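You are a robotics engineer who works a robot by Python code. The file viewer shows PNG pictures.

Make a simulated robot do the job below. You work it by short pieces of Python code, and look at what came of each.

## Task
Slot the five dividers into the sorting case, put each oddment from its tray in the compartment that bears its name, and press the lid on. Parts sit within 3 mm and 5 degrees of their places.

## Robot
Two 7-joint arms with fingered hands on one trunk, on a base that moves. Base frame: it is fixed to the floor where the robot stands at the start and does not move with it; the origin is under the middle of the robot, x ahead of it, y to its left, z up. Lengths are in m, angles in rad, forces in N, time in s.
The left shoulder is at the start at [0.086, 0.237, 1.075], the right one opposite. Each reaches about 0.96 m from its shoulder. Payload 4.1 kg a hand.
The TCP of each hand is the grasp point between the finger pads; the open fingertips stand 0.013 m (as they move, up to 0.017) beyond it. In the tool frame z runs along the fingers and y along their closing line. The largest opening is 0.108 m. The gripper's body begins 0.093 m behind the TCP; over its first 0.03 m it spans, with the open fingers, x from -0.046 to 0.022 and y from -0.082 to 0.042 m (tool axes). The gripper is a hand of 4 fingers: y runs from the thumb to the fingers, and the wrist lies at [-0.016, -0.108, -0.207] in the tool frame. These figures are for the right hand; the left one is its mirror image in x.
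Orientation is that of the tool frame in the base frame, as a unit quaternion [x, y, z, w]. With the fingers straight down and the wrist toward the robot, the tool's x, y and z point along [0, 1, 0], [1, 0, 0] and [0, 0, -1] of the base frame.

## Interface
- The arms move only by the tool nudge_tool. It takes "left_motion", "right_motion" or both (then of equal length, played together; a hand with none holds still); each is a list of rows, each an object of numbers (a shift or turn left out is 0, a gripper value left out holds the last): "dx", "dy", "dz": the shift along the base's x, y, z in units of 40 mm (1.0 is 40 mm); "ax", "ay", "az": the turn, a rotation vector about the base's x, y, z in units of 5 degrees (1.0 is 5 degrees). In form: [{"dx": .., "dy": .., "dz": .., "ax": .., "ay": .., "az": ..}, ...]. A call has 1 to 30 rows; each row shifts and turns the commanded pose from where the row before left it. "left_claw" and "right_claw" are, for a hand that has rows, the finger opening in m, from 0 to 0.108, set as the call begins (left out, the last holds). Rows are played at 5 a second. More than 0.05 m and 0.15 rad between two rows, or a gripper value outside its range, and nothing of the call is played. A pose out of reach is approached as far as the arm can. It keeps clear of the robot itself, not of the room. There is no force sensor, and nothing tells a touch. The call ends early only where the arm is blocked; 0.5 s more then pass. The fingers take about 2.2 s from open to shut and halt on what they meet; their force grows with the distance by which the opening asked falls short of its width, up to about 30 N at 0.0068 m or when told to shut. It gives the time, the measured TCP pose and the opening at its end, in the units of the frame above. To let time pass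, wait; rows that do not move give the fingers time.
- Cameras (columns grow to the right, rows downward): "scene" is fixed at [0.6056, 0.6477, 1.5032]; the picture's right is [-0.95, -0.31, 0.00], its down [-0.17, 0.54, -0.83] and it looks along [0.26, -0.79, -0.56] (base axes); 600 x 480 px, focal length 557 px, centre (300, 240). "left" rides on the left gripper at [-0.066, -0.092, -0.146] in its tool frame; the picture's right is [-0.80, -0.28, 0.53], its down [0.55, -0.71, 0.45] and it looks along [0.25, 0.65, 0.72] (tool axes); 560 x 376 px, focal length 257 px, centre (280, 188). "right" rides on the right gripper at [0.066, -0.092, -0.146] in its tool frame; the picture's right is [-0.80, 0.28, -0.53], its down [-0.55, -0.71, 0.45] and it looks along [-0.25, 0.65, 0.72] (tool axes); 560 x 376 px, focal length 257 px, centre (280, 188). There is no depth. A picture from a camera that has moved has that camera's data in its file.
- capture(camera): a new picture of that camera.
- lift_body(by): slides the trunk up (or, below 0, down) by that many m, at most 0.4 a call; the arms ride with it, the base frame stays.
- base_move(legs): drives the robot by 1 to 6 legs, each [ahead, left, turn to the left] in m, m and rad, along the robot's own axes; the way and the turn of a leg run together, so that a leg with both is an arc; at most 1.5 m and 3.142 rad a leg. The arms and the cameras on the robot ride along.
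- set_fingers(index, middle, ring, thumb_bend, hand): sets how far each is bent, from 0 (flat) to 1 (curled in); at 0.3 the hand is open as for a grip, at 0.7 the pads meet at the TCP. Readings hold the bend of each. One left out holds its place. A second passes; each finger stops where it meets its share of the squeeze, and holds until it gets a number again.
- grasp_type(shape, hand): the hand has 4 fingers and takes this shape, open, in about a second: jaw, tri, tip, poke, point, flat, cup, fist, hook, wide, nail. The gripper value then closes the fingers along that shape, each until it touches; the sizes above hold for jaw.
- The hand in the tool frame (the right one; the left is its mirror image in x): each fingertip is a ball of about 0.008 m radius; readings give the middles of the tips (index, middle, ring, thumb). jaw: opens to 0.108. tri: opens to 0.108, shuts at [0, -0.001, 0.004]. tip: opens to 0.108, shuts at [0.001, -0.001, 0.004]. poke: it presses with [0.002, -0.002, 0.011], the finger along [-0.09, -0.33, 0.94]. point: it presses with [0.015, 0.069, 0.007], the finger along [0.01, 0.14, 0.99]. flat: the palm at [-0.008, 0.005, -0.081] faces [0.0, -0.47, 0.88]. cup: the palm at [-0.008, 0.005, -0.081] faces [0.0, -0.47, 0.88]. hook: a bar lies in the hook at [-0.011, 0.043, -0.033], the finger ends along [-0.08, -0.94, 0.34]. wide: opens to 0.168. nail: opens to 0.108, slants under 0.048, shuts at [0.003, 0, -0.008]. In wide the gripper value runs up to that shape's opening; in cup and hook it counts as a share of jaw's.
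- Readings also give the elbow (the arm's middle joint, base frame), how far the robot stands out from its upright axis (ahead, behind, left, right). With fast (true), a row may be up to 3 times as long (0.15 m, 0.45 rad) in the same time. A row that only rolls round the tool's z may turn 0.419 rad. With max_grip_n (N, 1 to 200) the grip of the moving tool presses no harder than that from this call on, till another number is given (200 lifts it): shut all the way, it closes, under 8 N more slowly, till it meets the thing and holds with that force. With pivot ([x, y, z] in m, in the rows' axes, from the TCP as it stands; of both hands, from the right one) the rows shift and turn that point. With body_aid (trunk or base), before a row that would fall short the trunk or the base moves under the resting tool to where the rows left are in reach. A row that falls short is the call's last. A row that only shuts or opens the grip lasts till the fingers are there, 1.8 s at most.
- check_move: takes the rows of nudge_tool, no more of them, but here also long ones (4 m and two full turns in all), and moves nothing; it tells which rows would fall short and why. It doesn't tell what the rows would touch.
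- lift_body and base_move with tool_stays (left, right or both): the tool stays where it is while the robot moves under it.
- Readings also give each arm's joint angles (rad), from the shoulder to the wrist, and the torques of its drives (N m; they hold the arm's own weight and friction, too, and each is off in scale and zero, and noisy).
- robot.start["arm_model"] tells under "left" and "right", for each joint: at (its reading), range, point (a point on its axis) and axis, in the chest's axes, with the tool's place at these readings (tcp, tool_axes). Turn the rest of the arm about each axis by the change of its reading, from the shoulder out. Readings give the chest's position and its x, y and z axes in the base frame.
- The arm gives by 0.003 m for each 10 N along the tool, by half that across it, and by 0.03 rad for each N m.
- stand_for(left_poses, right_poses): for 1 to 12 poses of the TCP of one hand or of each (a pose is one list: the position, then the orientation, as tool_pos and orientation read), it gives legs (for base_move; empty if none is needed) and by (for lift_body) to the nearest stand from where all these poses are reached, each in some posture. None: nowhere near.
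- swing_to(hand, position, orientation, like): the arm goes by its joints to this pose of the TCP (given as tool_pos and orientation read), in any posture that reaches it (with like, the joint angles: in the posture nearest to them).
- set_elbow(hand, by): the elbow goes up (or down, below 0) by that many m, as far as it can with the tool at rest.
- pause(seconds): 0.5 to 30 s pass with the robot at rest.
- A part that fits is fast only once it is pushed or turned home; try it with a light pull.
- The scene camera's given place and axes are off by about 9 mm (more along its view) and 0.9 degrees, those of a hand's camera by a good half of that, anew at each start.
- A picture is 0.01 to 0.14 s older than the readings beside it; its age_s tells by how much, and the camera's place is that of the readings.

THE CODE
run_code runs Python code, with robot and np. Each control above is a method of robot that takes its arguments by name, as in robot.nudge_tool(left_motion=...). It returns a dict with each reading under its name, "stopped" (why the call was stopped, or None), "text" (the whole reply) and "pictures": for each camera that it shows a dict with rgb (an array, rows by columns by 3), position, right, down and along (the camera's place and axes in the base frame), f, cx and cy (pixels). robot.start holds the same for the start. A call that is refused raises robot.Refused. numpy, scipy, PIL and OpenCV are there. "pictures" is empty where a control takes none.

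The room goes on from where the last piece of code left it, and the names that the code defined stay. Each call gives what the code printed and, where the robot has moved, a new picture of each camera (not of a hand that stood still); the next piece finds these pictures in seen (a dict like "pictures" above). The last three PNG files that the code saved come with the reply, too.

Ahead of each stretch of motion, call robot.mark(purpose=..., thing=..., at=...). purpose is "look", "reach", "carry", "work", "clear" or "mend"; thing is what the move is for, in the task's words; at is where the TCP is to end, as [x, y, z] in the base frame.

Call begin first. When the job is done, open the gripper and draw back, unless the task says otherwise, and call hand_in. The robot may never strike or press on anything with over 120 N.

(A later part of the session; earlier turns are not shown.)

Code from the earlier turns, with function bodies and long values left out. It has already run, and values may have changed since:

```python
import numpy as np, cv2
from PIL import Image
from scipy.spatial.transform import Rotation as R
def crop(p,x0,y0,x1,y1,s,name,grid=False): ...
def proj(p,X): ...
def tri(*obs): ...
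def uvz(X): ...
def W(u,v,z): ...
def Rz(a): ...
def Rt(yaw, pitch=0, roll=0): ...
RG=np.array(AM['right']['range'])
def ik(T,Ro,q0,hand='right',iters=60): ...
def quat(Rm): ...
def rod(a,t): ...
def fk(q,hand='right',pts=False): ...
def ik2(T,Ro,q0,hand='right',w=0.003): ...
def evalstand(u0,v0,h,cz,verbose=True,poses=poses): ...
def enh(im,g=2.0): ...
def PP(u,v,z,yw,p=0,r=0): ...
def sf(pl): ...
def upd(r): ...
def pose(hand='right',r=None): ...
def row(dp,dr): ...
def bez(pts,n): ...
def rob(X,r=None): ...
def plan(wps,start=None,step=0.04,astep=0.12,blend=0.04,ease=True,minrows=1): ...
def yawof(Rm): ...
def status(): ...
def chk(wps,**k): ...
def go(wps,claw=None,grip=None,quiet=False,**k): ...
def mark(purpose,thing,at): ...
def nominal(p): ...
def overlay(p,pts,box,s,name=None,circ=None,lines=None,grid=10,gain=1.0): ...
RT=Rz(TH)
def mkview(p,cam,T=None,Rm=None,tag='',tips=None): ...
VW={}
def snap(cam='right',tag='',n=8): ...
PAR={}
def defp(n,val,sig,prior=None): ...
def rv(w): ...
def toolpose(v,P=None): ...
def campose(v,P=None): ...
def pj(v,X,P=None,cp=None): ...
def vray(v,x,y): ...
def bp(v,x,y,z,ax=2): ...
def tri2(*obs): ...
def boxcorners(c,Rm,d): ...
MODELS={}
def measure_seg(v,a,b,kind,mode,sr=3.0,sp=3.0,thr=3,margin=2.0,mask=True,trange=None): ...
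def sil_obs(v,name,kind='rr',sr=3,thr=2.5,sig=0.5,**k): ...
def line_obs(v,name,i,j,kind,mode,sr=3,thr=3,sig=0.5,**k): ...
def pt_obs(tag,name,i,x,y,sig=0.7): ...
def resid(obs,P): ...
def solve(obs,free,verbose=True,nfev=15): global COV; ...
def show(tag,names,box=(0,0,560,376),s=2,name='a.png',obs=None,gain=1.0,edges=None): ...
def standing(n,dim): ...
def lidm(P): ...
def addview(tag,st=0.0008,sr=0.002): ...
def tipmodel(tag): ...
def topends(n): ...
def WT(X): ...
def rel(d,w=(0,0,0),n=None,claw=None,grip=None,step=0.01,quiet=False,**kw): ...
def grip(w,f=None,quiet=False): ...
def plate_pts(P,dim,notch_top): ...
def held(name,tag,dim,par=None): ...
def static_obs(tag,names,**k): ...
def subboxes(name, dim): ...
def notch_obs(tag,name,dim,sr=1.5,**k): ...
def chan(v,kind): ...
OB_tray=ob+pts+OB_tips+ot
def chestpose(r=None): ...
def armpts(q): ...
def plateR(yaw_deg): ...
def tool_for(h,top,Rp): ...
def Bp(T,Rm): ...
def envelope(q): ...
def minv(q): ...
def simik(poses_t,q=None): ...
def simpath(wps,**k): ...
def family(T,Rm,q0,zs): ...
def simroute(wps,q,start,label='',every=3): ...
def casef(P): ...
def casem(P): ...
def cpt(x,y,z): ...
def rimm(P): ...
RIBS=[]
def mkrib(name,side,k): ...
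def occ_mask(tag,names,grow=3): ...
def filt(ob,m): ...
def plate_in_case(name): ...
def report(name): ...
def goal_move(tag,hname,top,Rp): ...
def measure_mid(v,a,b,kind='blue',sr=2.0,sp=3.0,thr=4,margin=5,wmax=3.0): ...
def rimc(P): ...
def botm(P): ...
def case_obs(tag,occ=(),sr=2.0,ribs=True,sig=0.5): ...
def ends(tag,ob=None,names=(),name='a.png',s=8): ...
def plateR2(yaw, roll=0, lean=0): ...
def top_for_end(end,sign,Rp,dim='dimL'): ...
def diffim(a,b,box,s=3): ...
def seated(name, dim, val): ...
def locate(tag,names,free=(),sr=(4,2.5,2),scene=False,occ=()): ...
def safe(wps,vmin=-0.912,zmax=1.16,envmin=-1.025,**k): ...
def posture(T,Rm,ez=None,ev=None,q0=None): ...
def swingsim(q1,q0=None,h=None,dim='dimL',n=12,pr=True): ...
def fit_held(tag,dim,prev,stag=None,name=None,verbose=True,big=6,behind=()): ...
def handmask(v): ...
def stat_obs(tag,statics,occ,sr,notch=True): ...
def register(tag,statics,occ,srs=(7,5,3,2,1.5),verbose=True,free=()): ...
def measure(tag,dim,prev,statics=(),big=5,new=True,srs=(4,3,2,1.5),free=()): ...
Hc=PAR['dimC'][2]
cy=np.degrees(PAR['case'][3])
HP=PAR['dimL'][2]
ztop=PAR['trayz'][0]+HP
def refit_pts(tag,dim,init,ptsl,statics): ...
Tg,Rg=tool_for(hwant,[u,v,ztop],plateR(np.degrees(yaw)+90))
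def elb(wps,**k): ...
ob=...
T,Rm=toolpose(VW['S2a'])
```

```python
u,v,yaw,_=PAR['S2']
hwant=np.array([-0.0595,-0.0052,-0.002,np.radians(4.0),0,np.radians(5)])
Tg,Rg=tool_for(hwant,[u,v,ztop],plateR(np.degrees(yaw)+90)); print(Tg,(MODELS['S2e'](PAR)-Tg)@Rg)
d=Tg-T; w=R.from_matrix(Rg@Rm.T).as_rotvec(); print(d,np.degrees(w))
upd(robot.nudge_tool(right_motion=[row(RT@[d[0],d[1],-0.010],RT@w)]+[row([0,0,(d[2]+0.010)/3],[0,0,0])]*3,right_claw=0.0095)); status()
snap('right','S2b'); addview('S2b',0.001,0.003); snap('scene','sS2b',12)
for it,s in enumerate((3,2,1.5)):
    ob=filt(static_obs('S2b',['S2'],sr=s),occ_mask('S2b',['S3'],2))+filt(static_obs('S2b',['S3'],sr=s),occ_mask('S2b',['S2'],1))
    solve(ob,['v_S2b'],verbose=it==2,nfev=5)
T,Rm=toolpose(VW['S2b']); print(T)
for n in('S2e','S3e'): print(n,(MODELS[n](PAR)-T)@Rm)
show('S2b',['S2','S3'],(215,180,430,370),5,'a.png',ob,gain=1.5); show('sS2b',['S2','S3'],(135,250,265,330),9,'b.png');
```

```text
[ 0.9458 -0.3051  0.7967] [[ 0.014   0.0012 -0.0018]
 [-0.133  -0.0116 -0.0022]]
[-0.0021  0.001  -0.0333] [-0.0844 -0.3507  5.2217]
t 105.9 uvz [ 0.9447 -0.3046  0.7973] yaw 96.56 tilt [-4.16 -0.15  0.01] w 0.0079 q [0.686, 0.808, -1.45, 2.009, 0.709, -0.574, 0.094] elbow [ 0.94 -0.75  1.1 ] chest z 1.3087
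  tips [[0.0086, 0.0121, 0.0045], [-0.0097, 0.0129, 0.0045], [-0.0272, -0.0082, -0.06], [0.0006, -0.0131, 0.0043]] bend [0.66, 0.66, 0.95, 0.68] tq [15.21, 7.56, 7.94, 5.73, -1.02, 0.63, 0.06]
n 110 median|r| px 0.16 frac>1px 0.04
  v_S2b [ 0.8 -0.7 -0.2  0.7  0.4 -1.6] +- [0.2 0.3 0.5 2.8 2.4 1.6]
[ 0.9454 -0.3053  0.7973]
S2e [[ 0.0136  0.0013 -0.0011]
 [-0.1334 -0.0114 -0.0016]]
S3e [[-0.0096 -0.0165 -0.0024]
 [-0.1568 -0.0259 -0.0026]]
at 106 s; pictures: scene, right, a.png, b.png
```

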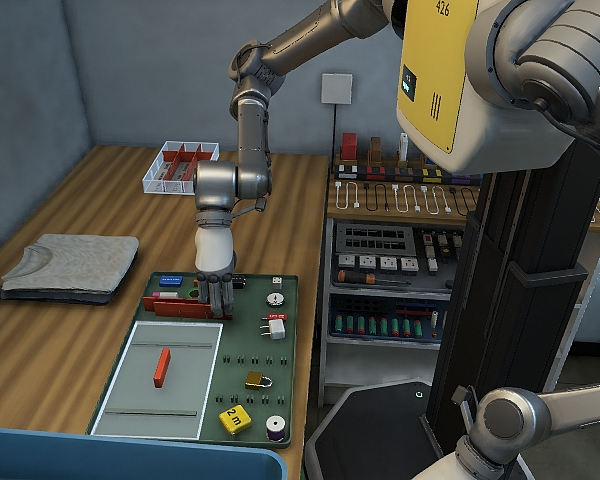

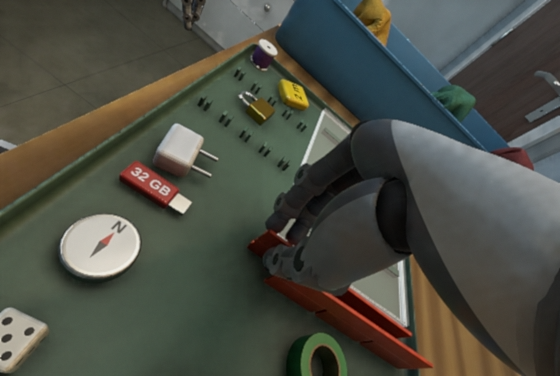

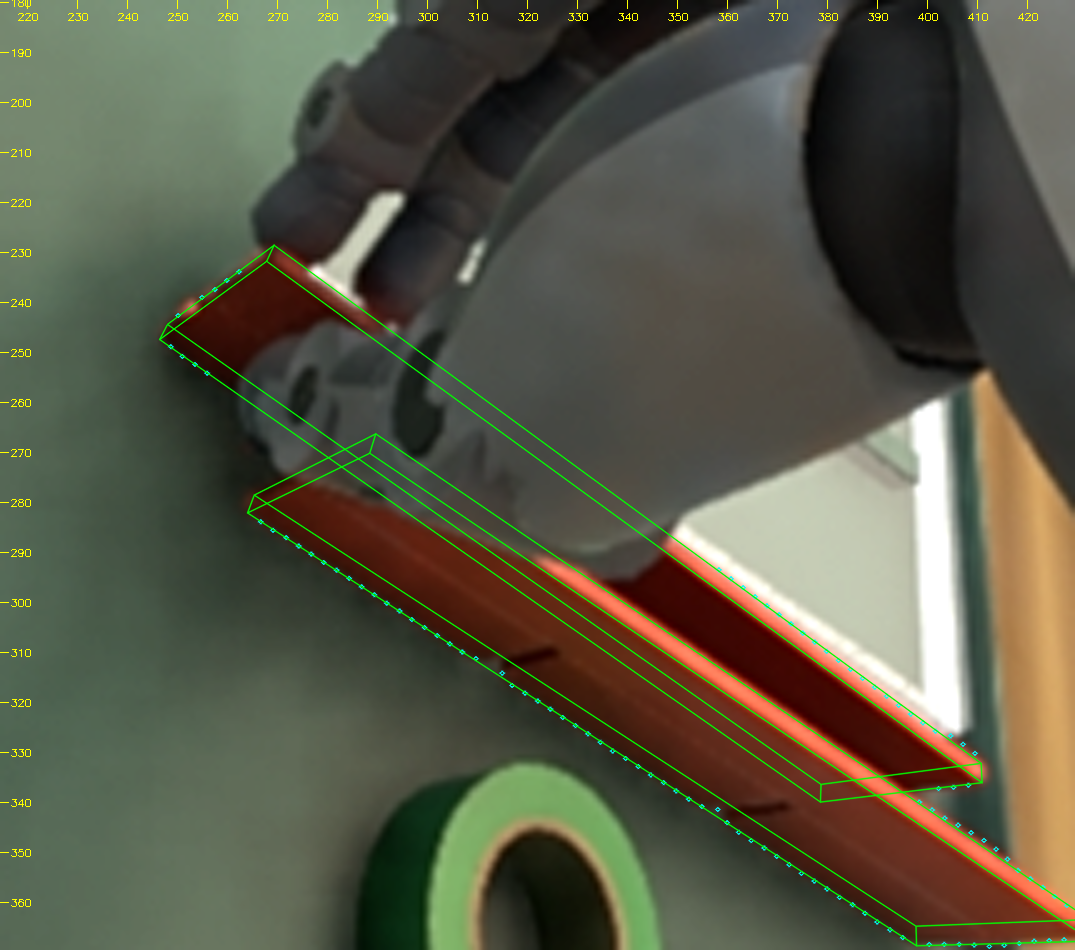

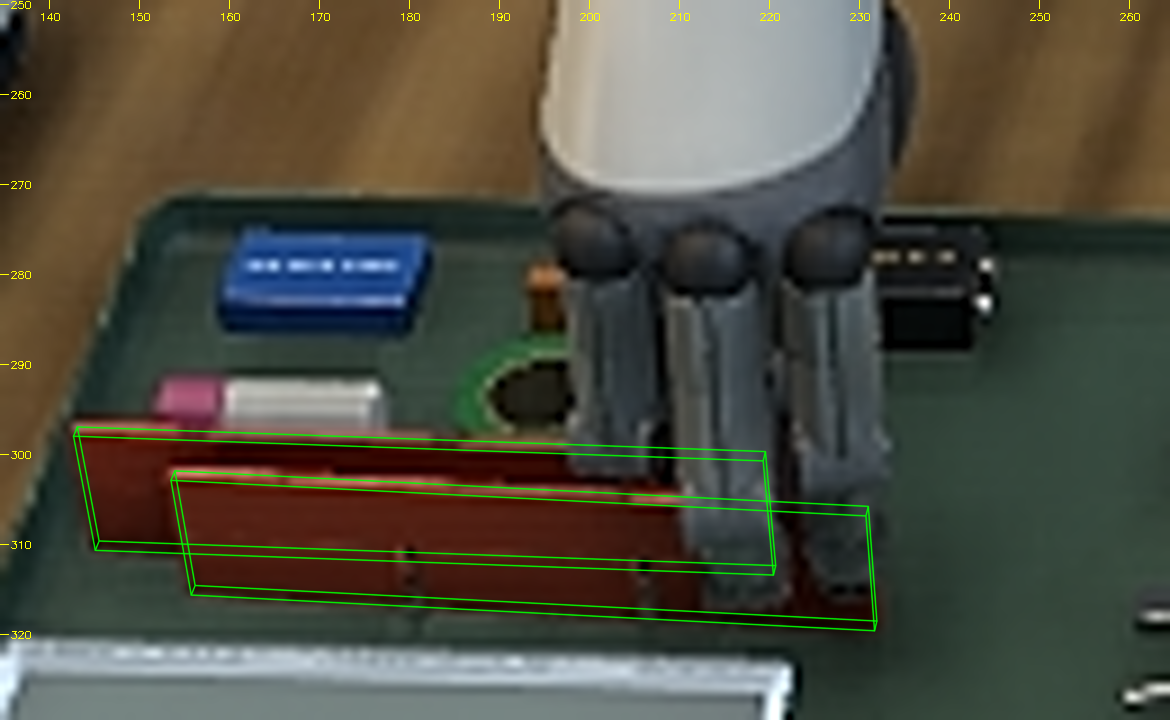

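```python
grip(0.0,10)
snap('right','S2c'); addview('S2c',0.001,0.003)
mark('carry','second short divider',WT(cpt(0.06,0,Hc+0.01)))
rel([0,0.001,0.008],n=2)
snap('right','S2d'); addview('S2d',0.001,0.003); snap('scene','sS2d',12)
Image.fromarray(np.vstack([show('S2c',['S3'],(215,200,440,376),4,None,gain=1.5),show('S2d',['S3'],(215,200,440,376),4,None,gain=1.5)])).save('a.png'); show('sS2d',['S2','S3'],(135,250,265,330),9,'b.png');
```

```text
t 106.8 uvz [ 0.9457 -0.3044  0.7964] yaw 96.56 tilt [-4.16 -0.15  0.01] w 0.0 q [0.686, 0.81, -1.45, 2.009, 0.71, -0.572, 0.093] elbow [ 0.94 -0.75  1.1 ] chest z 1.3086
  tips [[0.0095, 0.0064, 0.0038], [-0.009, 0.0084, 0.0037], [-0.027, -0.0065, -0.0603], [0.0019, -0.0079, 0.0031]] bend [0.7, 0.7, 0.96, 0.7] tq [16.06, 8.1, 6.99, 5.12, -0.88, 0.8, -0.03]
t 108.1 uvz [ 0.9446 -0.3023  0.8056] yaw 96.68 tilt [-4.26 -0.29  0.01] w 0.0 q [0.695, 0.813, -1.445, 2.026, 0.712, -0.586, 0.103] elbow [ 0.94 -0.75  1.11] chest z 1.3087
  tips [[0.0095, 0.0064, 0.0038], [-0.0101, 0.0072, 0.0042], [-0.0272, -0.0051, -0.0709], [0.001, -0.0072, 0.0028]] bend [0.7, 0.7, 1.0, 0.7] tq [16.13, 7.87, 7.26, 4.9, -0.95, 0.77, -0.05]
at 108 s; pictures: scene, right, a.png, b.png
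```

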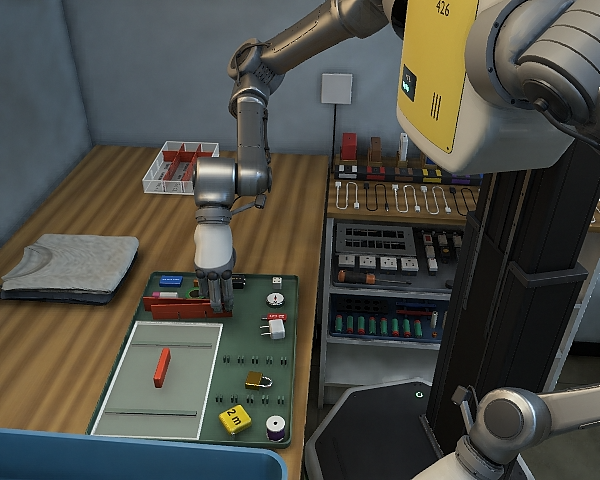

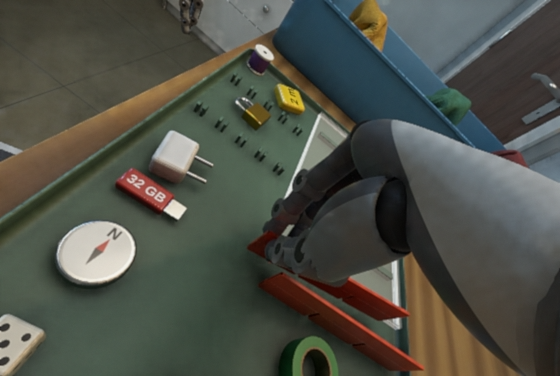

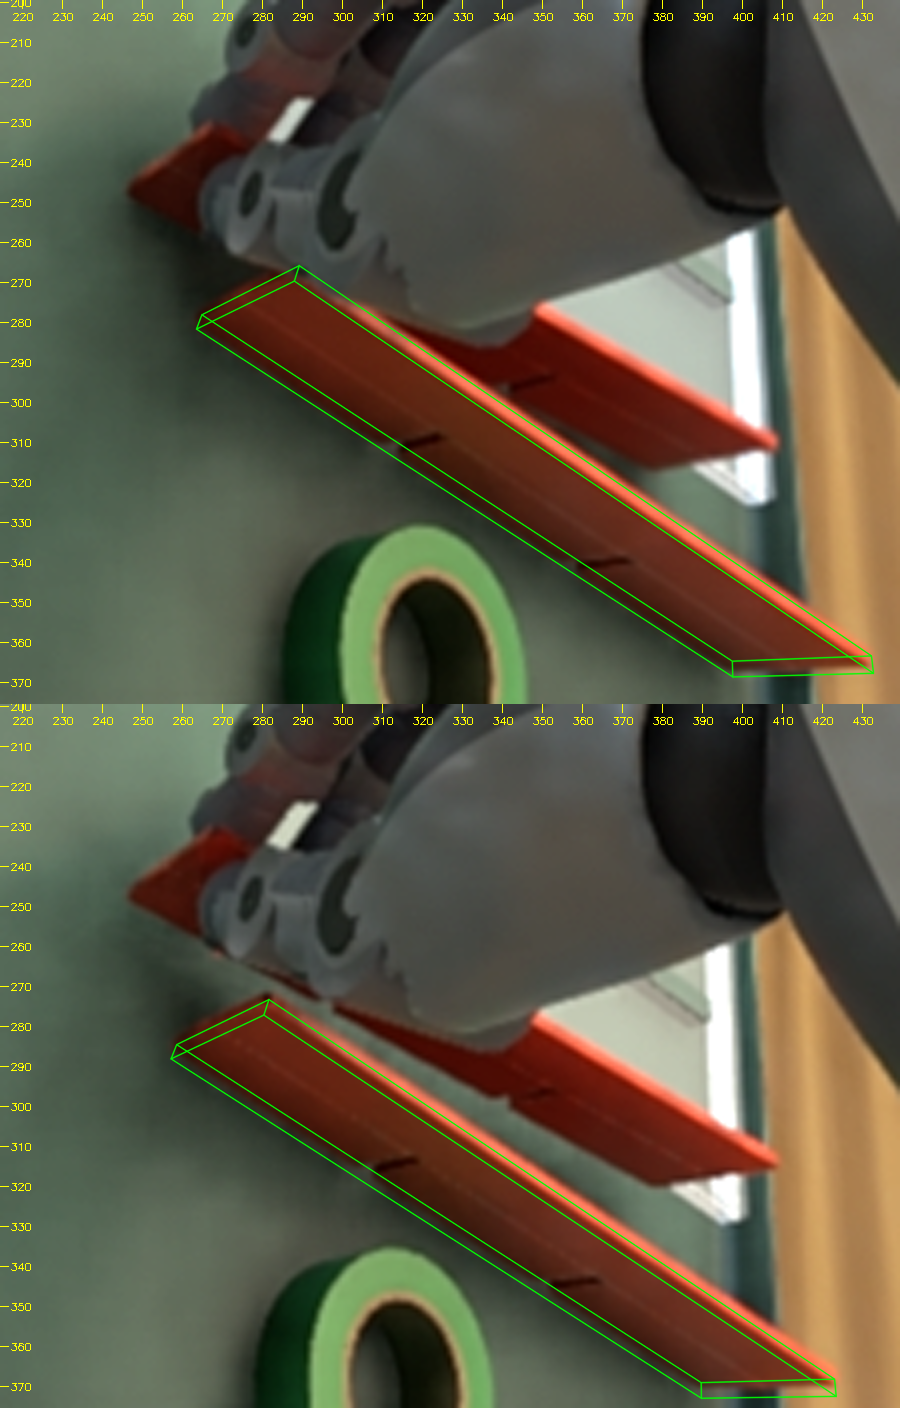

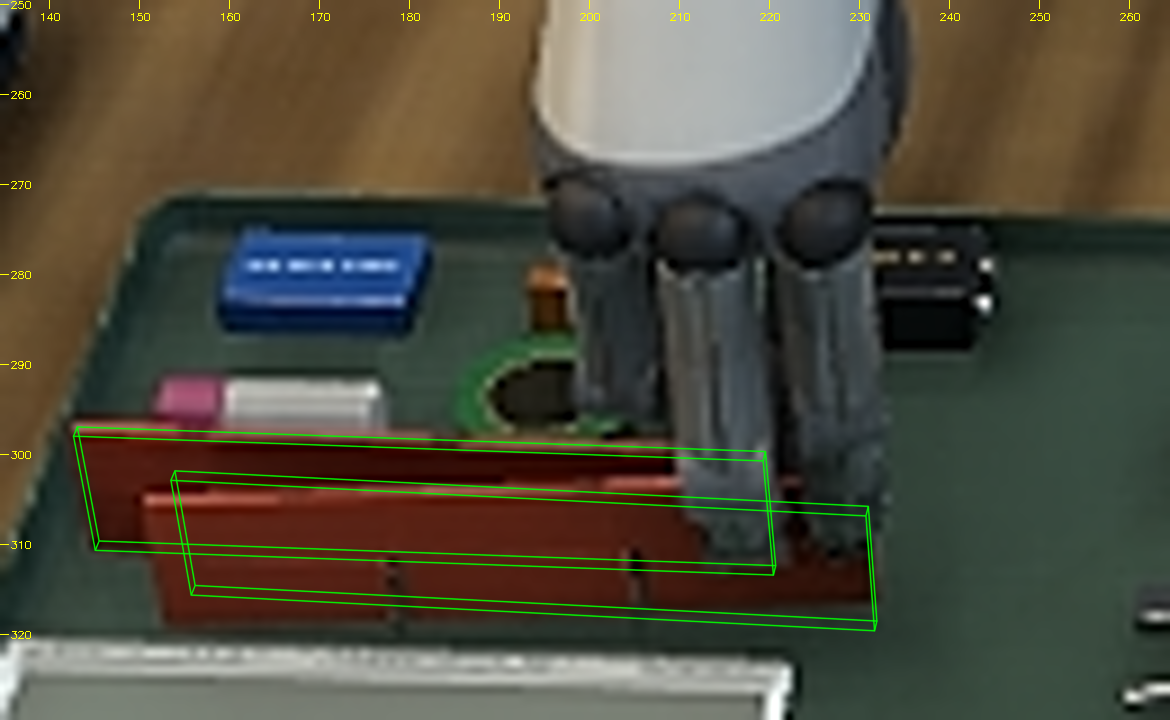

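```python
def fit_pts(tag,dim,init,ptsl,behind=()):
    h='h'+tag; defp(h,init,[.005,.003,.005,.1,.2,.2]); held(h,tag,dim); o=[]
    for i,x,y in ptsl: o+=pt_obs(tag,h,i,x,y,0.7)
    solve(o,[h],verbose=False); return fit_held(tag,dim,PAR[h].copy(),big=2.5,behind=behind)
fit_pts('S2d','dimS',[-0.0595,0.003,-0.002,0.07,0,-0.03],[(0,409,315),(1,377,320.5),(6,268.5,230),(5,246,247.5)],behind=['S3'])
upd(robot.nudge_tool(right_motion=[row(RT@[0,y,z],[0,0,0]) for y,z in ((0.001,0.008),(0.001,0.014),(0,0.018),(0,0.014))])); status()
snap('right','S2e2'); addview('S2e2',0.001,0.003); ob=fit_held('S2e2','dimS','hS2d',big=5)
show('S2e2',['hS2e2'],(215,200,440,376),5,'a.png',ob,gain=1.5);
```

```text
n 67 median|r| px 0.06 frac>1px 0.03
  hS2d [-60.1   2.5  -0.8  57.6  12.1 -35.7] +- [ 0.6  0.8  1.4  8.5 13.   6.4]
  deg [ 3.3   0.69 -2.04]
t 110.2 uvz [ 0.9457 -0.302   0.8596] yaw 96.68 tilt [-4.14 -0.27  0.01] w 0.0 q [0.756, 0.867, -1.412, 2.15, 0.75, -0.663, 0.159] elbow [ 0.96 -0.76  1.14] chest z 1.3087
  tips [[0.0095, 0.0064, 0.0038], [-0.0101, 0.0072, 0.0042], [-0.0272, -0.0051, -0.0709], [0.001, -0.0072, 0.0028]] bend [0.7, 0.7, 1.0, 0.7] tq [15.66, 8.07, 7.76, 4.97, -1.04, 0.69, -0.01]
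n 67 median|r| px 0.09 frac>1px 0.00
  hS2e2 [-60.3   3.   -0.1  69.1  16.2 -34.8] +- [ 0.6  0.8  1.4  8.9 13.2  6.6]
  deg [ 3.96  0.93 -1.99]
at 110 s; pictures: scene, right, a.png
```

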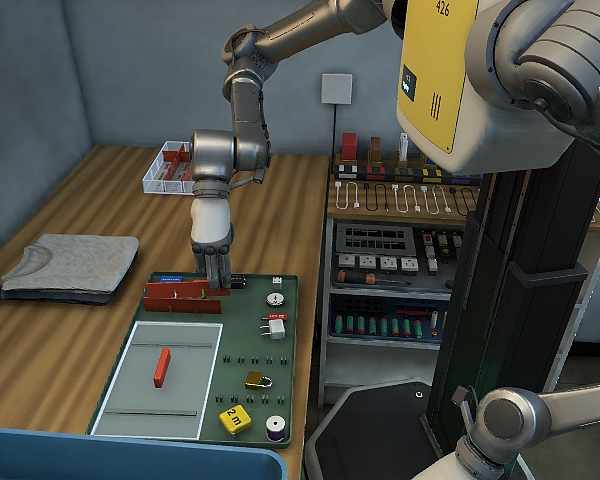

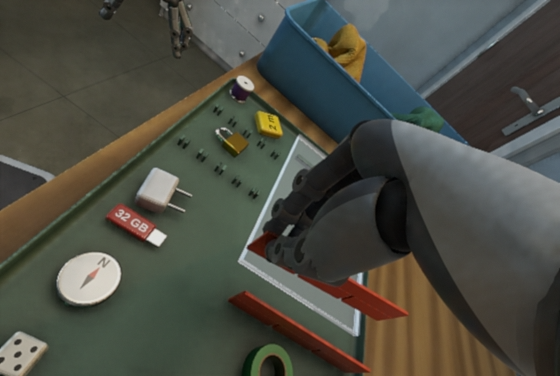

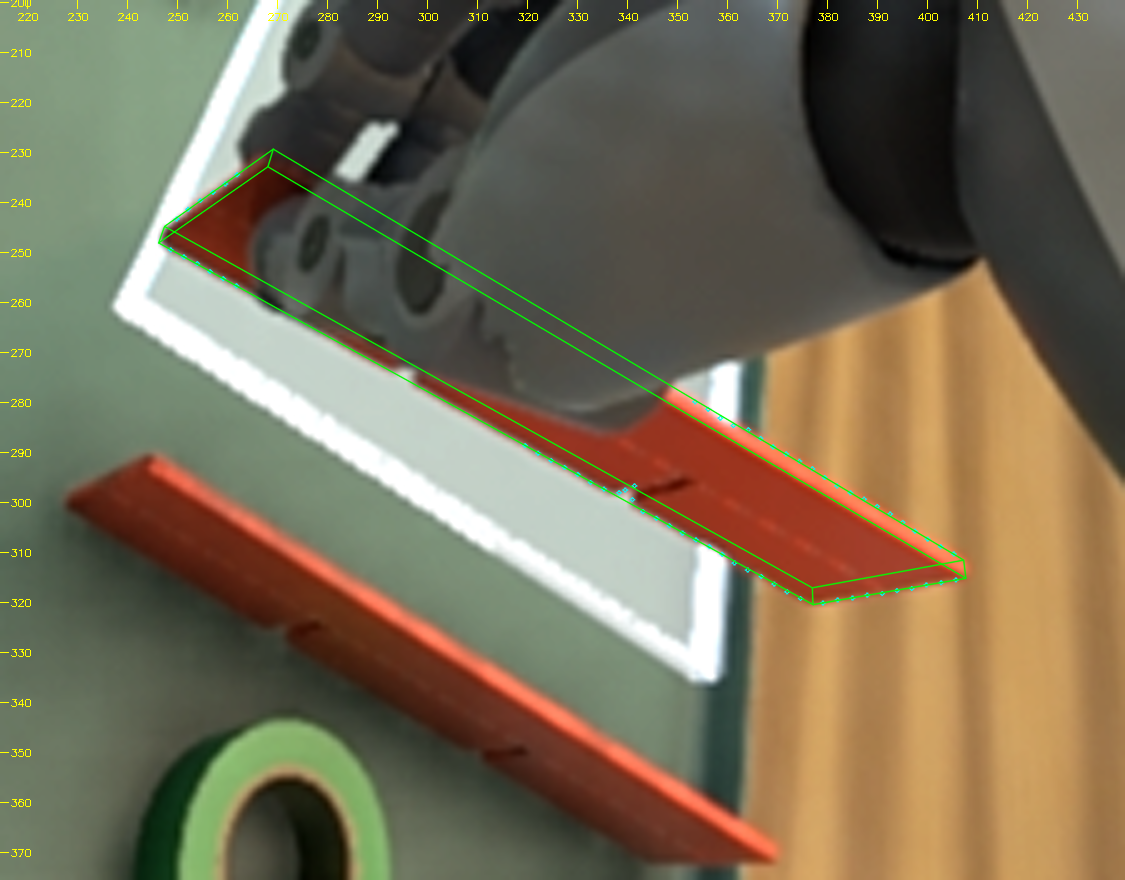

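```python
_resid_old=resid
def resid(obs,P):
    cps={};Xs={};UV={};out=[]
    for o in obs:
        typ,tag,name,i,j,pts,sig=o
        if typ=='fn': out.append(np.asarray(name(P))); continue
        if tag not in cps: cps[tag]=campose(VW[tag],P)
        if name not in Xs: Xs[name]=MODELS[name](P)
        if (tag,name) not in UV: UV[tag,name]=pj(VW[tag],Xs[name],cp=cps[tag])
        uv=UV[tag,name]
        if typ=='pt': out.append((uv[i]-pts)/sig)
        else:
            d=uv[j]-uv[i]; n=np.array([d[1],-d[0]])/np.linalg.norm(d); out.append((pts-uv[i])@n/sig)
    return out
GRIPPRI=None
def grip_obs(name):
    if GRIPPRI is None: return []
    def f(P):
        h=P[name]; Rm=rv(h[3:]); s=-h[0]/Rm[0,0]; p=h[:3]+Rm[:,0]*s
        return [(p[1]-GRIPPRI[0])/0.0005,(p[2]-GRIPPRI[1])/0.0006]
    return [('fn',None,f,None,None,np.zeros((2,2)),0.05)]
def fit_held(tag,dim,prev,stag=None,name=None,verbose=True,big=6,behind=()):
    name=name or 'h'+tag
    defp(name,PAR[prev] if isinstance(prev,str) else prev,[.003,.003,.003,.1,.1,.15]); held(name,tag,dim)
    m=occ_mask(tag,behind,2) if len(behind) else None
    for it,sr in enumerate([big,big,min(big,4),2.5,2]):
        ob=sil_obs(VW[tag],name,kind='red',thr=5,sr=sr)
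        if it>=3: ob+=notch_obs(tag,name,dim)
        if m is not None: ob=filt(ob,m)
        solve(ob+grip_obs(name),[name],verbose=verbose and it==4,nfev=5)
    if verbose: print('  deg',np.degrees(PAR[name][3:]).round(2))
    return ob
GRIPPRI=(0.0005,-0.0017)
fit_held('S2e2','dimS',PAR['hS2e2'].copy(),big=2.5)
T2,R2=tool_for(PAR['hS2e2'],cpt(0,0,Hc+HP+0.014),plateR(cy-90)); T,Rm=pose(); print(T2)
for via in [(1.16,-0.52,0.92,0),(1.16,-0.55,0.95,-10),(1.14,-0.5,0.96,-10),(1.18,-0.55,0.92,-20)]:
    wps=[(W(*via[:3]),Rt(via[3],-4)),Bp(T2+[0,0.03,0.025],R2),Bp(T2,R2)]; print(via,elb(wps,astep=0.13,blend=0.1))
```

```text
n 69 median|r| px 0.08 frac>1px 0.00
  hS2e2 [-60.2   2.8  -0.5  68.1  19.4 -36.7] +- [0.3 0.3 0.4 8.  5.1 2.1]
  deg [ 3.9   1.11 -2.1 ]
[ 1.2423 -0.8911  0.8456]
(1.16, -0.52, 0.92, 0) (29, np.float64(-0.838), np.float64(1.14), [0.89, -0.79, 1.09], np.float64(0.26))
(1.16, -0.55, 0.95, -10) (29, np.float64(-0.847), np.float64(1.14), [0.89, -0.79, 1.09], np.float64(0.25))
(1.14, -0.5, 0.96, -10) (29, np.float64(-0.823), np.float64(1.14), [0.89, -0.79, 1.09], np.float64(0.22))
(1.18, -0.55, 0.92, -20) (29, np.float64(-0.832), np.float64(1.14), [0.89, -0.79, 1.09], np.float64(0.24))
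at 110 s; pictures: none, as the robot has not moved
```

```python
wps=[(W(1.15,-0.52,0.92),Rt(0,-4)),Bp(T2+[0,0.03,0.025],R2),Bp(T2,R2)]
go(wps,astep=0.13,blend=0.1)
ST3=['DB','DF','DR']
ob=measure('S2f','dimS','hS2e2',statics=ST3,big=7,srs=(6,4,3,2,1.5))
show('S2f',['hS2f','rimc']+RIBS,(180,130,440,376),4.5,'a.png',ob,gain=1.5);
```

```text
t 117.2 uvz [ 1.2429 -0.8898  0.8441] yaw -89.90 tilt [-3.92 -1.04  0.04] w 0.0 q [0.445, 0.827, -0.408, 1.077, 0.276, -1.632, 1.915] elbow [ 0.89 -0.79  1.09] chest z 1.3085
  tips [[0.0095, 0.0064, 0.0038], [-0.0101, 0.0072, 0.0042], [-0.0272, -0.0051, -0.0709], [0.001, -0.0072, 0.0028]] bend [0.7, 0.7, 1.0, 0.7] tq [17.41, 18.23, 5.69, 3.51, -1.64, -0.37, 0.0]
  err mm [ 0.6  1.3 -1.5] deg [0.   0.01 0.28]
n 338 median|r| px 0.20 frac>1px 0.03
  v_S2f [ 0.8 -0.7  0.2  0.   0.6  0.9] +- [0.2 0.2 0.3 2.  1.7 1.1]
  held [-59.8   2.2   0.1] [ 3.66  1.59 -1.83]
   topP [74.8  1.5 45.5]
   botP [75.   1.4 13.2]
   topM [-72.8   1.4  44.4]
   botM [-72.6   1.2  12.1]
at 117 s; pictures: scene, right, a.png
```

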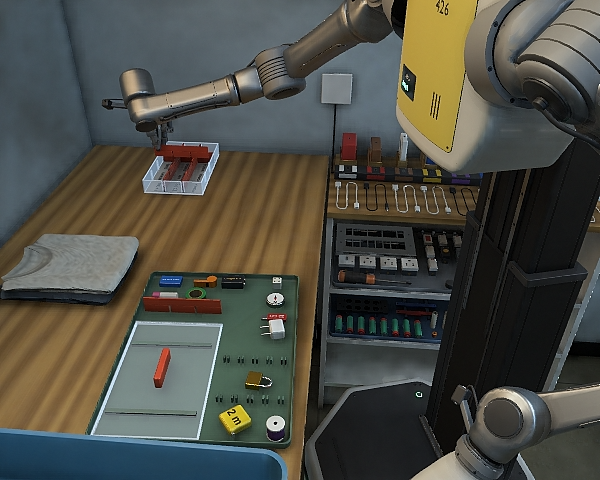

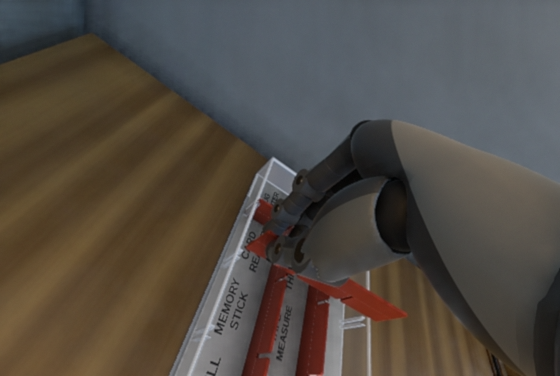

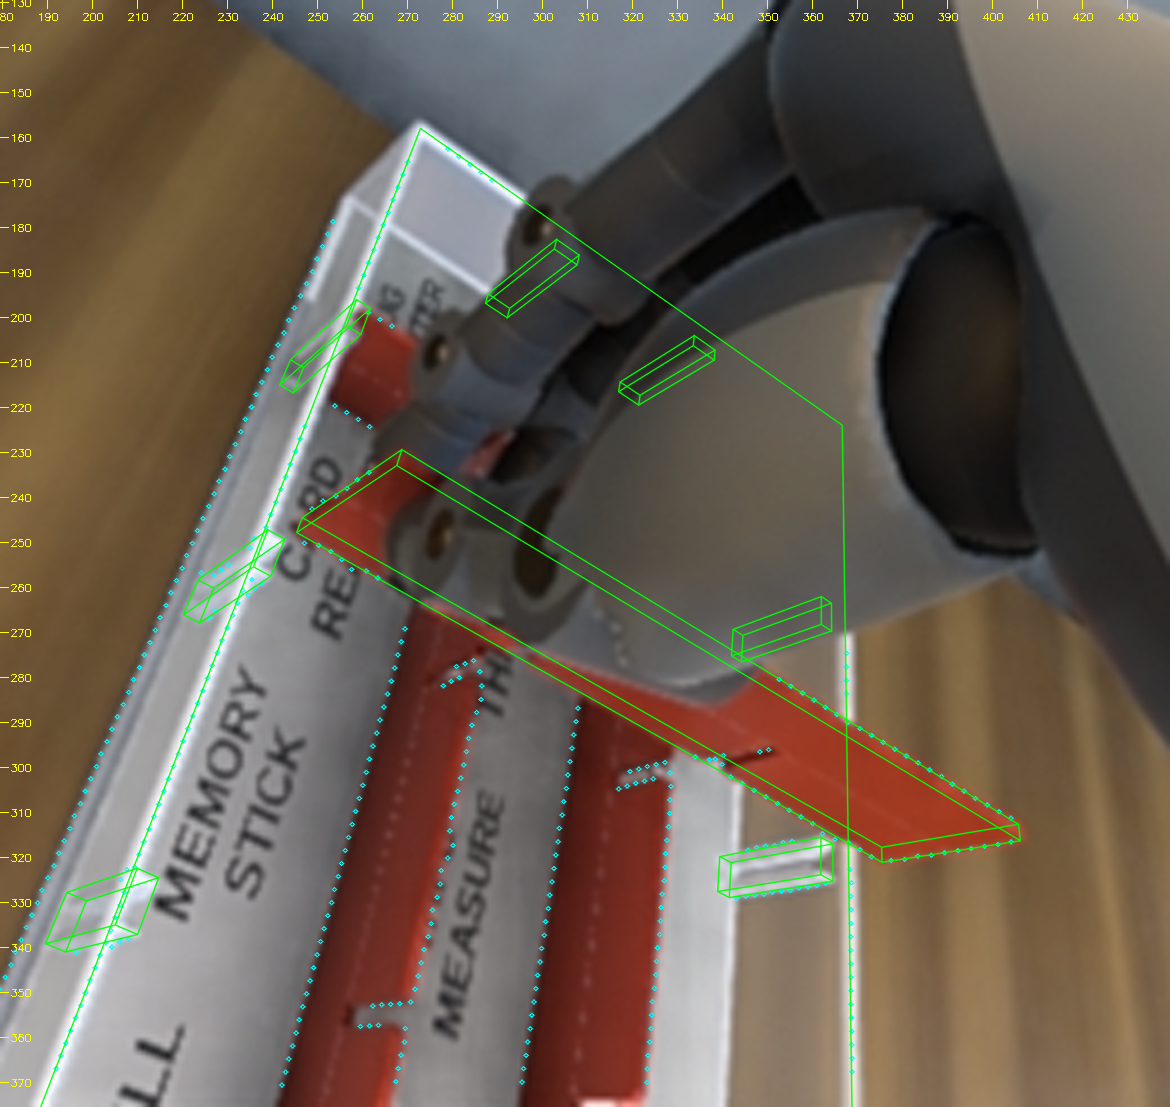

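```python
Rp=plateR2(cy-90,-2.0); top=top_for_end(cpt(-0.0732,0,Hc+0.001),-1,Rp,'dimS'); d,w=goal_move('S2f','hS2f',top,Rp); print(d,np.degrees(w))
rel(d,w,n=3)
ob=measure('S2g','dimS','hS2f',statics=ST3,big=3); ends('S2g',ob)
```

```text
[-0.0015 -0.0015 -0.0074] [ 0.2441 -1.5872 -0.0508]
t 118.3 uvz [ 1.2411 -0.8922  0.8368] yaw -90.30 tilt [-3.75  0.49 -0.02] w 0.0 q [0.424, 0.824, -0.398, 1.087, 0.264, -1.609, 1.943] elbow [ 0.88 -0.8   1.08] chest z 1.3085
  tips [[0.0095, 0.0064, 0.0038], [-0.0101, 0.0072, 0.0042], [-0.0272, -0.0051, -0.0709], [0.001, -0.0072, 0.0028]] bend [0.7, 0.7, 1.0, 0.7] tq [16.46, 18.26, 5.8, 3.89, -1.71, -0.32, 0.07]
n 330 median|r| px 0.18 frac>1px 0.02
  v_S2g [0.9 0.2 0.7 0.8 0.9 1. ] +- [0.1 0.2 0.3 2.  1.8 1.1]
  held [-60.    2.1   0.2] [ 3.49  1.62 -1.78]
   topP [72.8  0.2 39.2]
   botP [73.9  0.1  7. ]
   topM [-74.7   1.1  34.1]
   botM [-73.5   0.9   1.8]
at 118 s; pictures: scene, right, a.png
```

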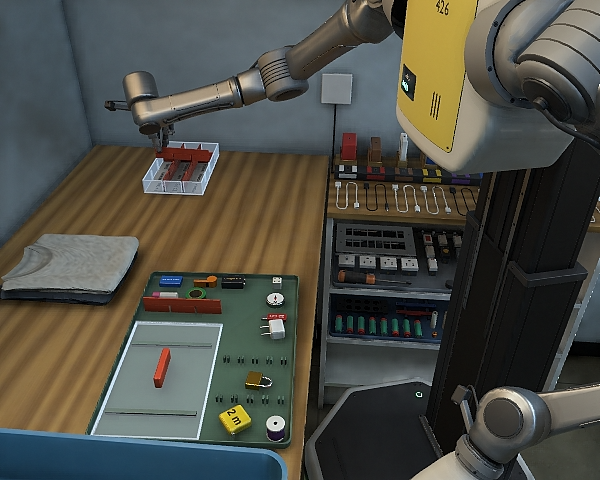

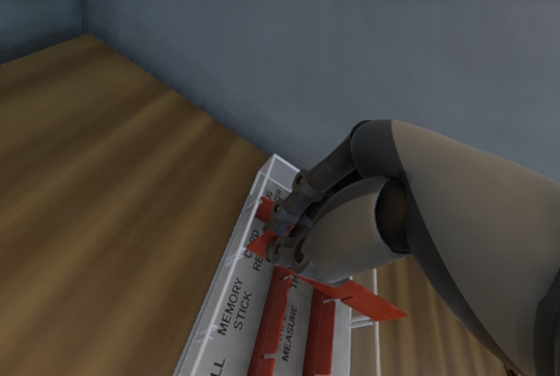

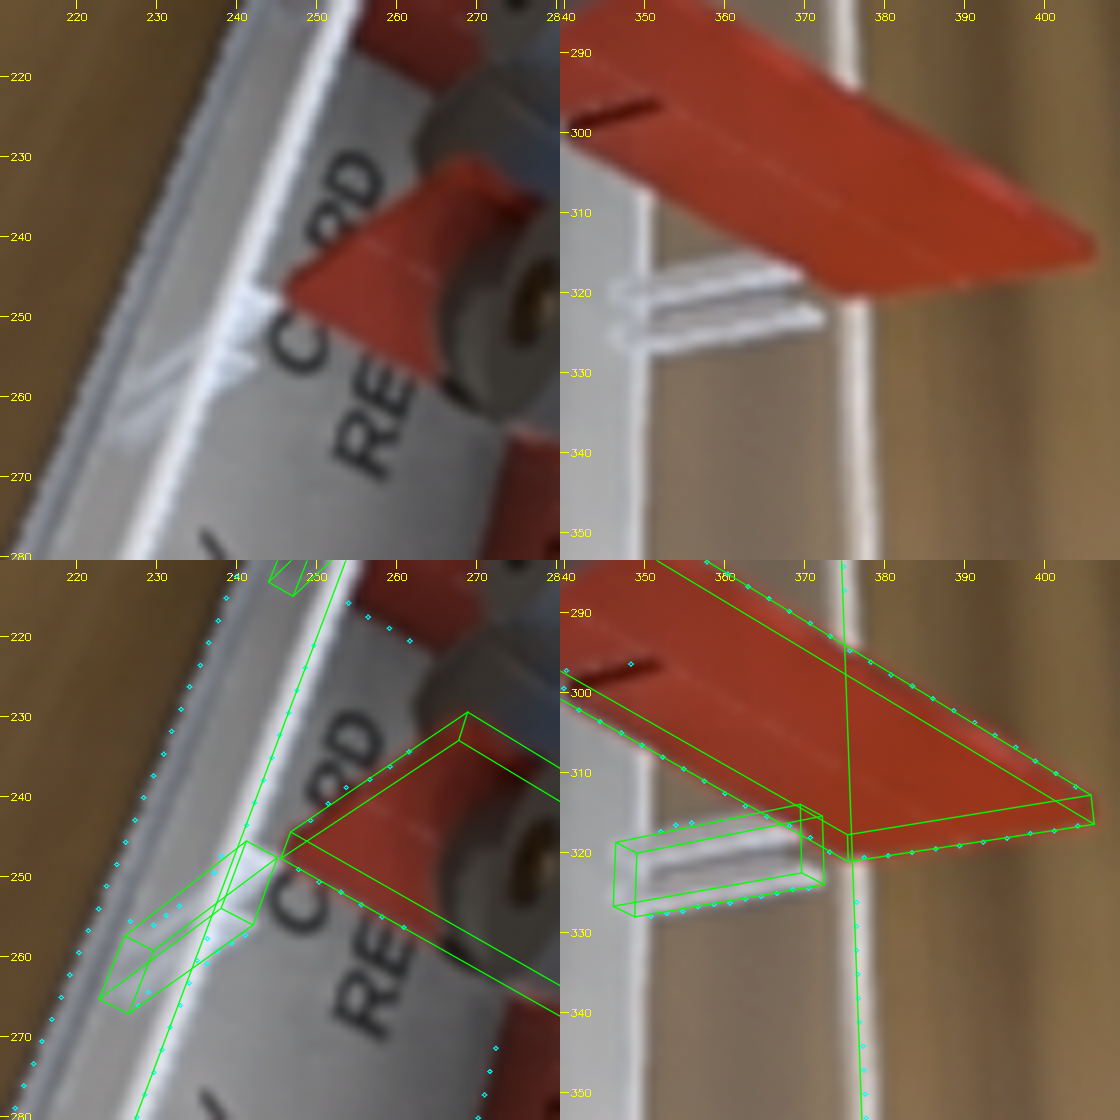

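```python
top=top_for_end(cpt(-0.0728,0,Hc-0.0045),-1,Rp,'dimS'); d,w=goal_move('S2g','hS2g',top,Rp); print(d,np.degrees(w))
upd(robot.nudge_tool(right_motion=[row(RT@[d[0],d[1],-0.0005],RT@w)]+[row([0,0,(d[2]+0.0005)/2],[0,0,0])]*2))
ob=measure('S2h','dimS','hS2g',statics=ST3,big=4); ends('S2h',ob)
```

```text
[ 0.0008 -0.0002 -0.0063] [ 0.1972 -0.0021  0.3496]
n 323 median|r| px 0.22 frac>1px 0.02
  v_S2h [ 0.7 -0.3 -0.1  0.4 -0.5  2. ] +- [0.1 0.2 0.3 2.  1.7 1.1]
  held [-60.    2.5   0.8] [ 3.61  2.16 -2.21]
   topP [73.5  0.8 33.1]
   botP [74.8  1.1  0.9]
   topM [-74.   -0.7  26.9]
   botM [-72.6  -0.4  -5.4]
at 119 s; pictures: scene, right, a.png
```

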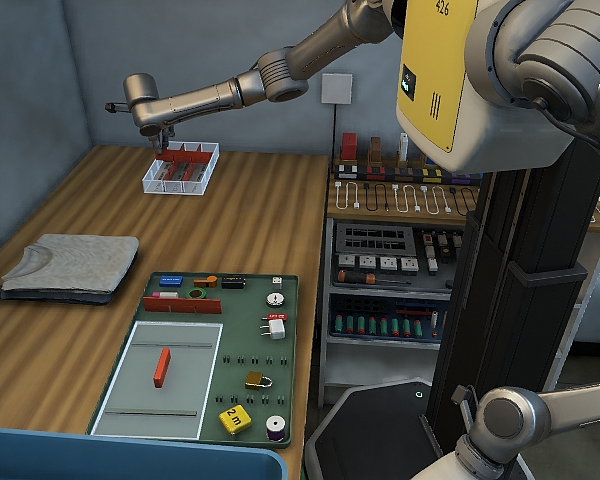

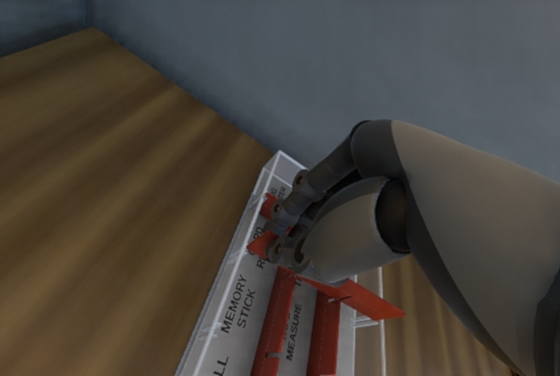

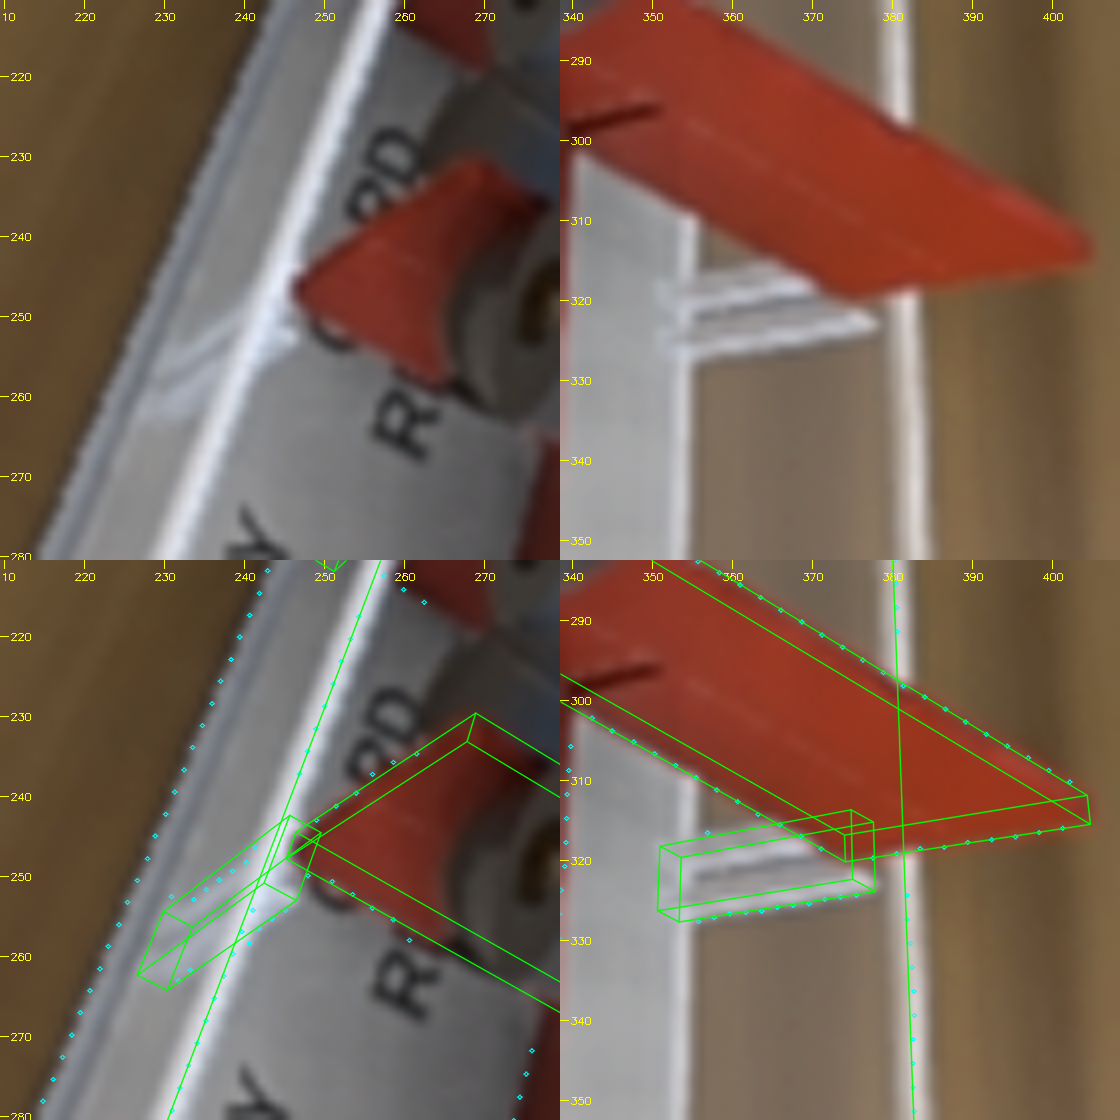

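```python
Rp=plateR2(cy-90,-1.2); top=top_for_end(cpt(0.0737,0,Hc-0.010),1,Rp,'dimS'); d,w=goal_move('S2h','hS2h',top,Rp); print(d,np.degrees(w))
upd(robot.nudge_tool(right_motion=[row(RT@[d[0],d[1],0],[0,0,w[2]])]+[row([0,0,d[2]/3],RT@[w[0]/3,w[1]/3,0])]*3))
ob=measure('S2i','dimS','hS2h',statics=ST3,big=5); ends('S2i',ob)
```

```text
[-0.0005 -0.0007 -0.0106] [-0.4649  1.2141 -0.5973]
n 312 median|r| px 0.18 frac>1px 0.02
  v_S2i [ 0.8 -0.9  0.3 -1.5  0.2  2. ] +- [0.2 0.1 0.3 1.9 1.7 1.1]
  held [-59.6   2.6  -1.6] [ 4.06 -0.3  -2.23]
   topP [74.2 -0.4 21.4]
   botP [ 73.6  -0.4 -10.9]
   topM [-73.4   0.1  24.1]
   botM [-74.    0.1  -8.2]
at 121 s; pictures: scene, right, a.png
```

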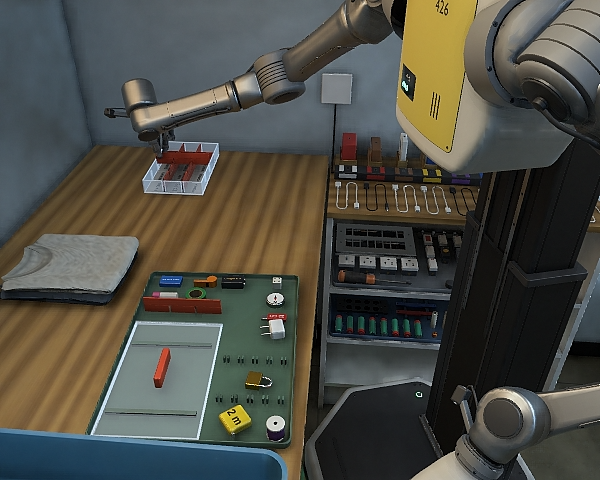

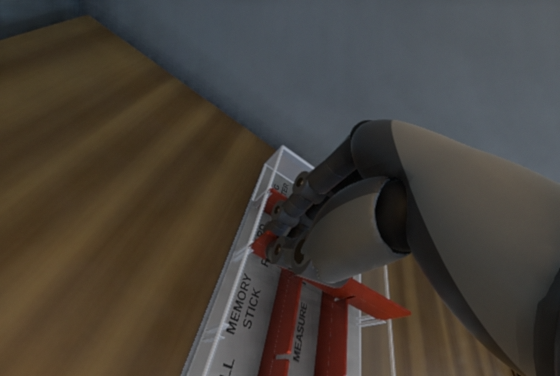

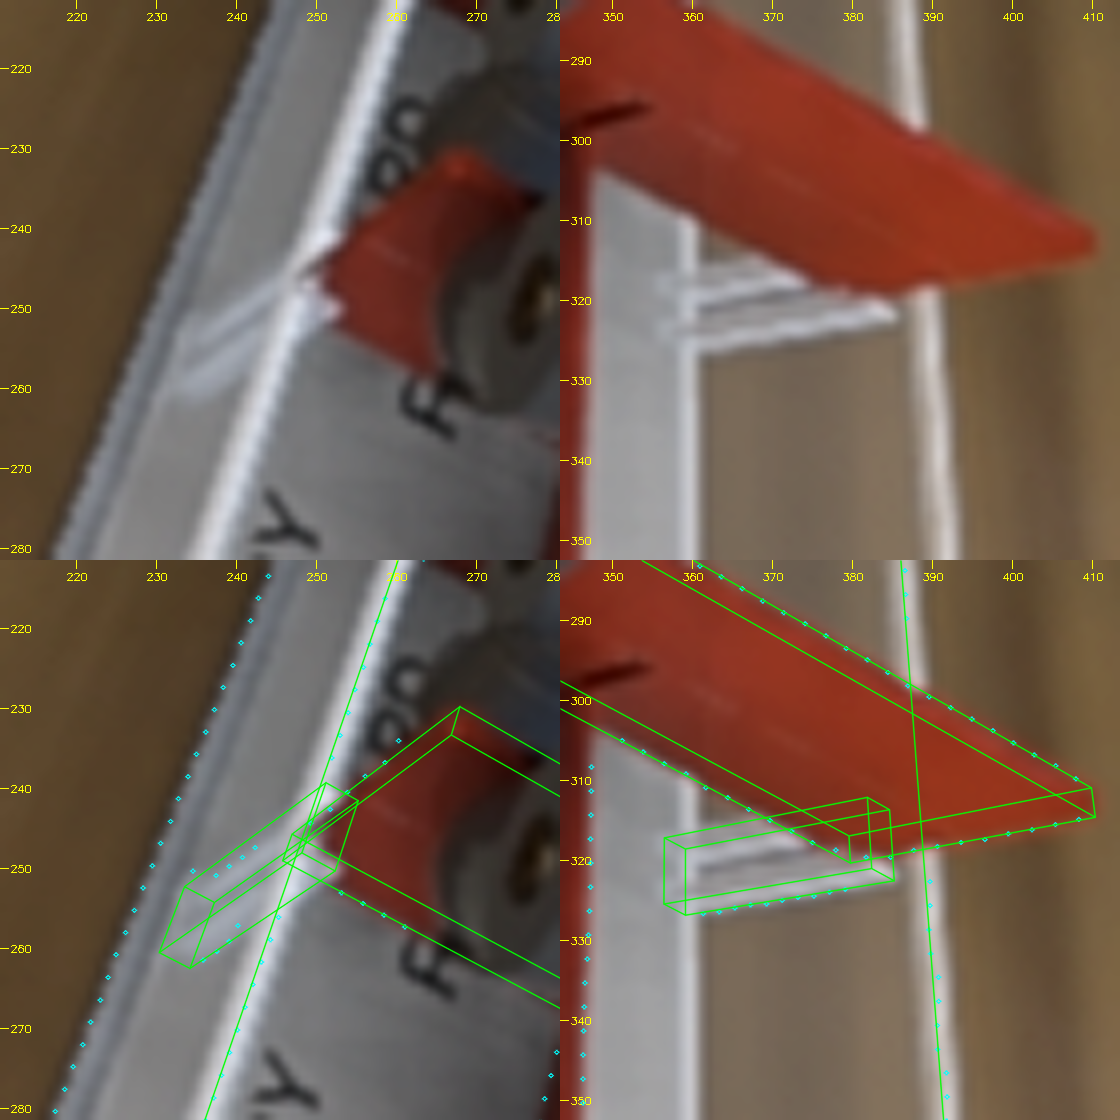

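```python
mark('work','second short divider',WT(cpt(0.06,0,Hc+0.01)))
Rp=plateR2(cy-90,-0.8); top=top_for_end(cpt(0.0742,0,Hc-0.020),1,Rp,'dimS'); d,w=goal_move('S2i','hS2i',top,Rp); print(d,np.degrees(w))
rel(d,w,n=3)
ob=measure('S2j','dimS','hS2i',statics=ST3,big=5); ends('S2j',ob,name='b.png')
grip(0.009)
snap('right','S2k'); addview('S2k',0.001,0.003); snap('scene','sS2k',12)
Image.fromarray(np.hstack([show('S2k',[],(210,180,430,376),3,None,gain=1.5),crop(VW['sS2k'],135,125,225,209,7,'t.jpg',10)[:588]])).save('a.png')
```

```text
[-0.0004  0.0004 -0.0096] [-0.0044 -1.8204  0.182 ]
t 121.8 uvz [ 1.2418 -0.8909  0.8115] yaw -90.21 tilt [-3.8   0.94 -0.03] w 0.0 q [0.428, 0.792, -0.419, 1.016, 0.244, -1.539, 1.96] elbow [ 0.89 -0.79  1.07] chest z 1.3085
  tips [[0.0099, 0.0054, 0.0043], [-0.0097, 0.0081, 0.0045], [-0.0272, -0.0051, -0.0709], [0.001, -0.0072, 0.0028]] bend [0.7, 0.7, 1.0, 0.7] tq [16.4, 18.32, 5.93, 3.97, -1.63, -0.44, -0.04]
n 309 median|r| px 0.18 frac>1px 0.01
  v_S2j [ 0.6 -0.8  0.  -0.3 -0.1  3. ] +- [0.2 0.1 0.3 1.9 1.6 1.1]
  held [-60.    2.9   0.3] [ 3.83  1.59 -2.71]
   topP [73.1  0.8 12.9]
   botP [ 74.5   0.8 -19.3]
   topM [-74.3  -1.3   6.6]
   botM [-73.   -1.3 -25.6]
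t 123.3 uvz [ 1.2418 -0.8909  0.8116] yaw -90.21 tilt [-3.8   0.94 -0.03] w 0.0082 q [0.428, 0.792, -0.419, 1.016, 0.244, -1.539, 1.96] elbow [ 0.89 -0.79  1.07] chest z 1.3085
  tips [[0.0089, 0.0119, 0.0052], [-0.0093, 0.0115, 0.004], [-0.0271, -0.0071, -0.0621], [0.0004, -0.0134, 0.0032]] bend [0.66, 0.67, 0.97, 0.67] tq [17.32, 18.06, 5.16, 3.75, -1.71, -0.4, 0.02]
at 123 s; pictures: scene, right, b.png, a.png
```

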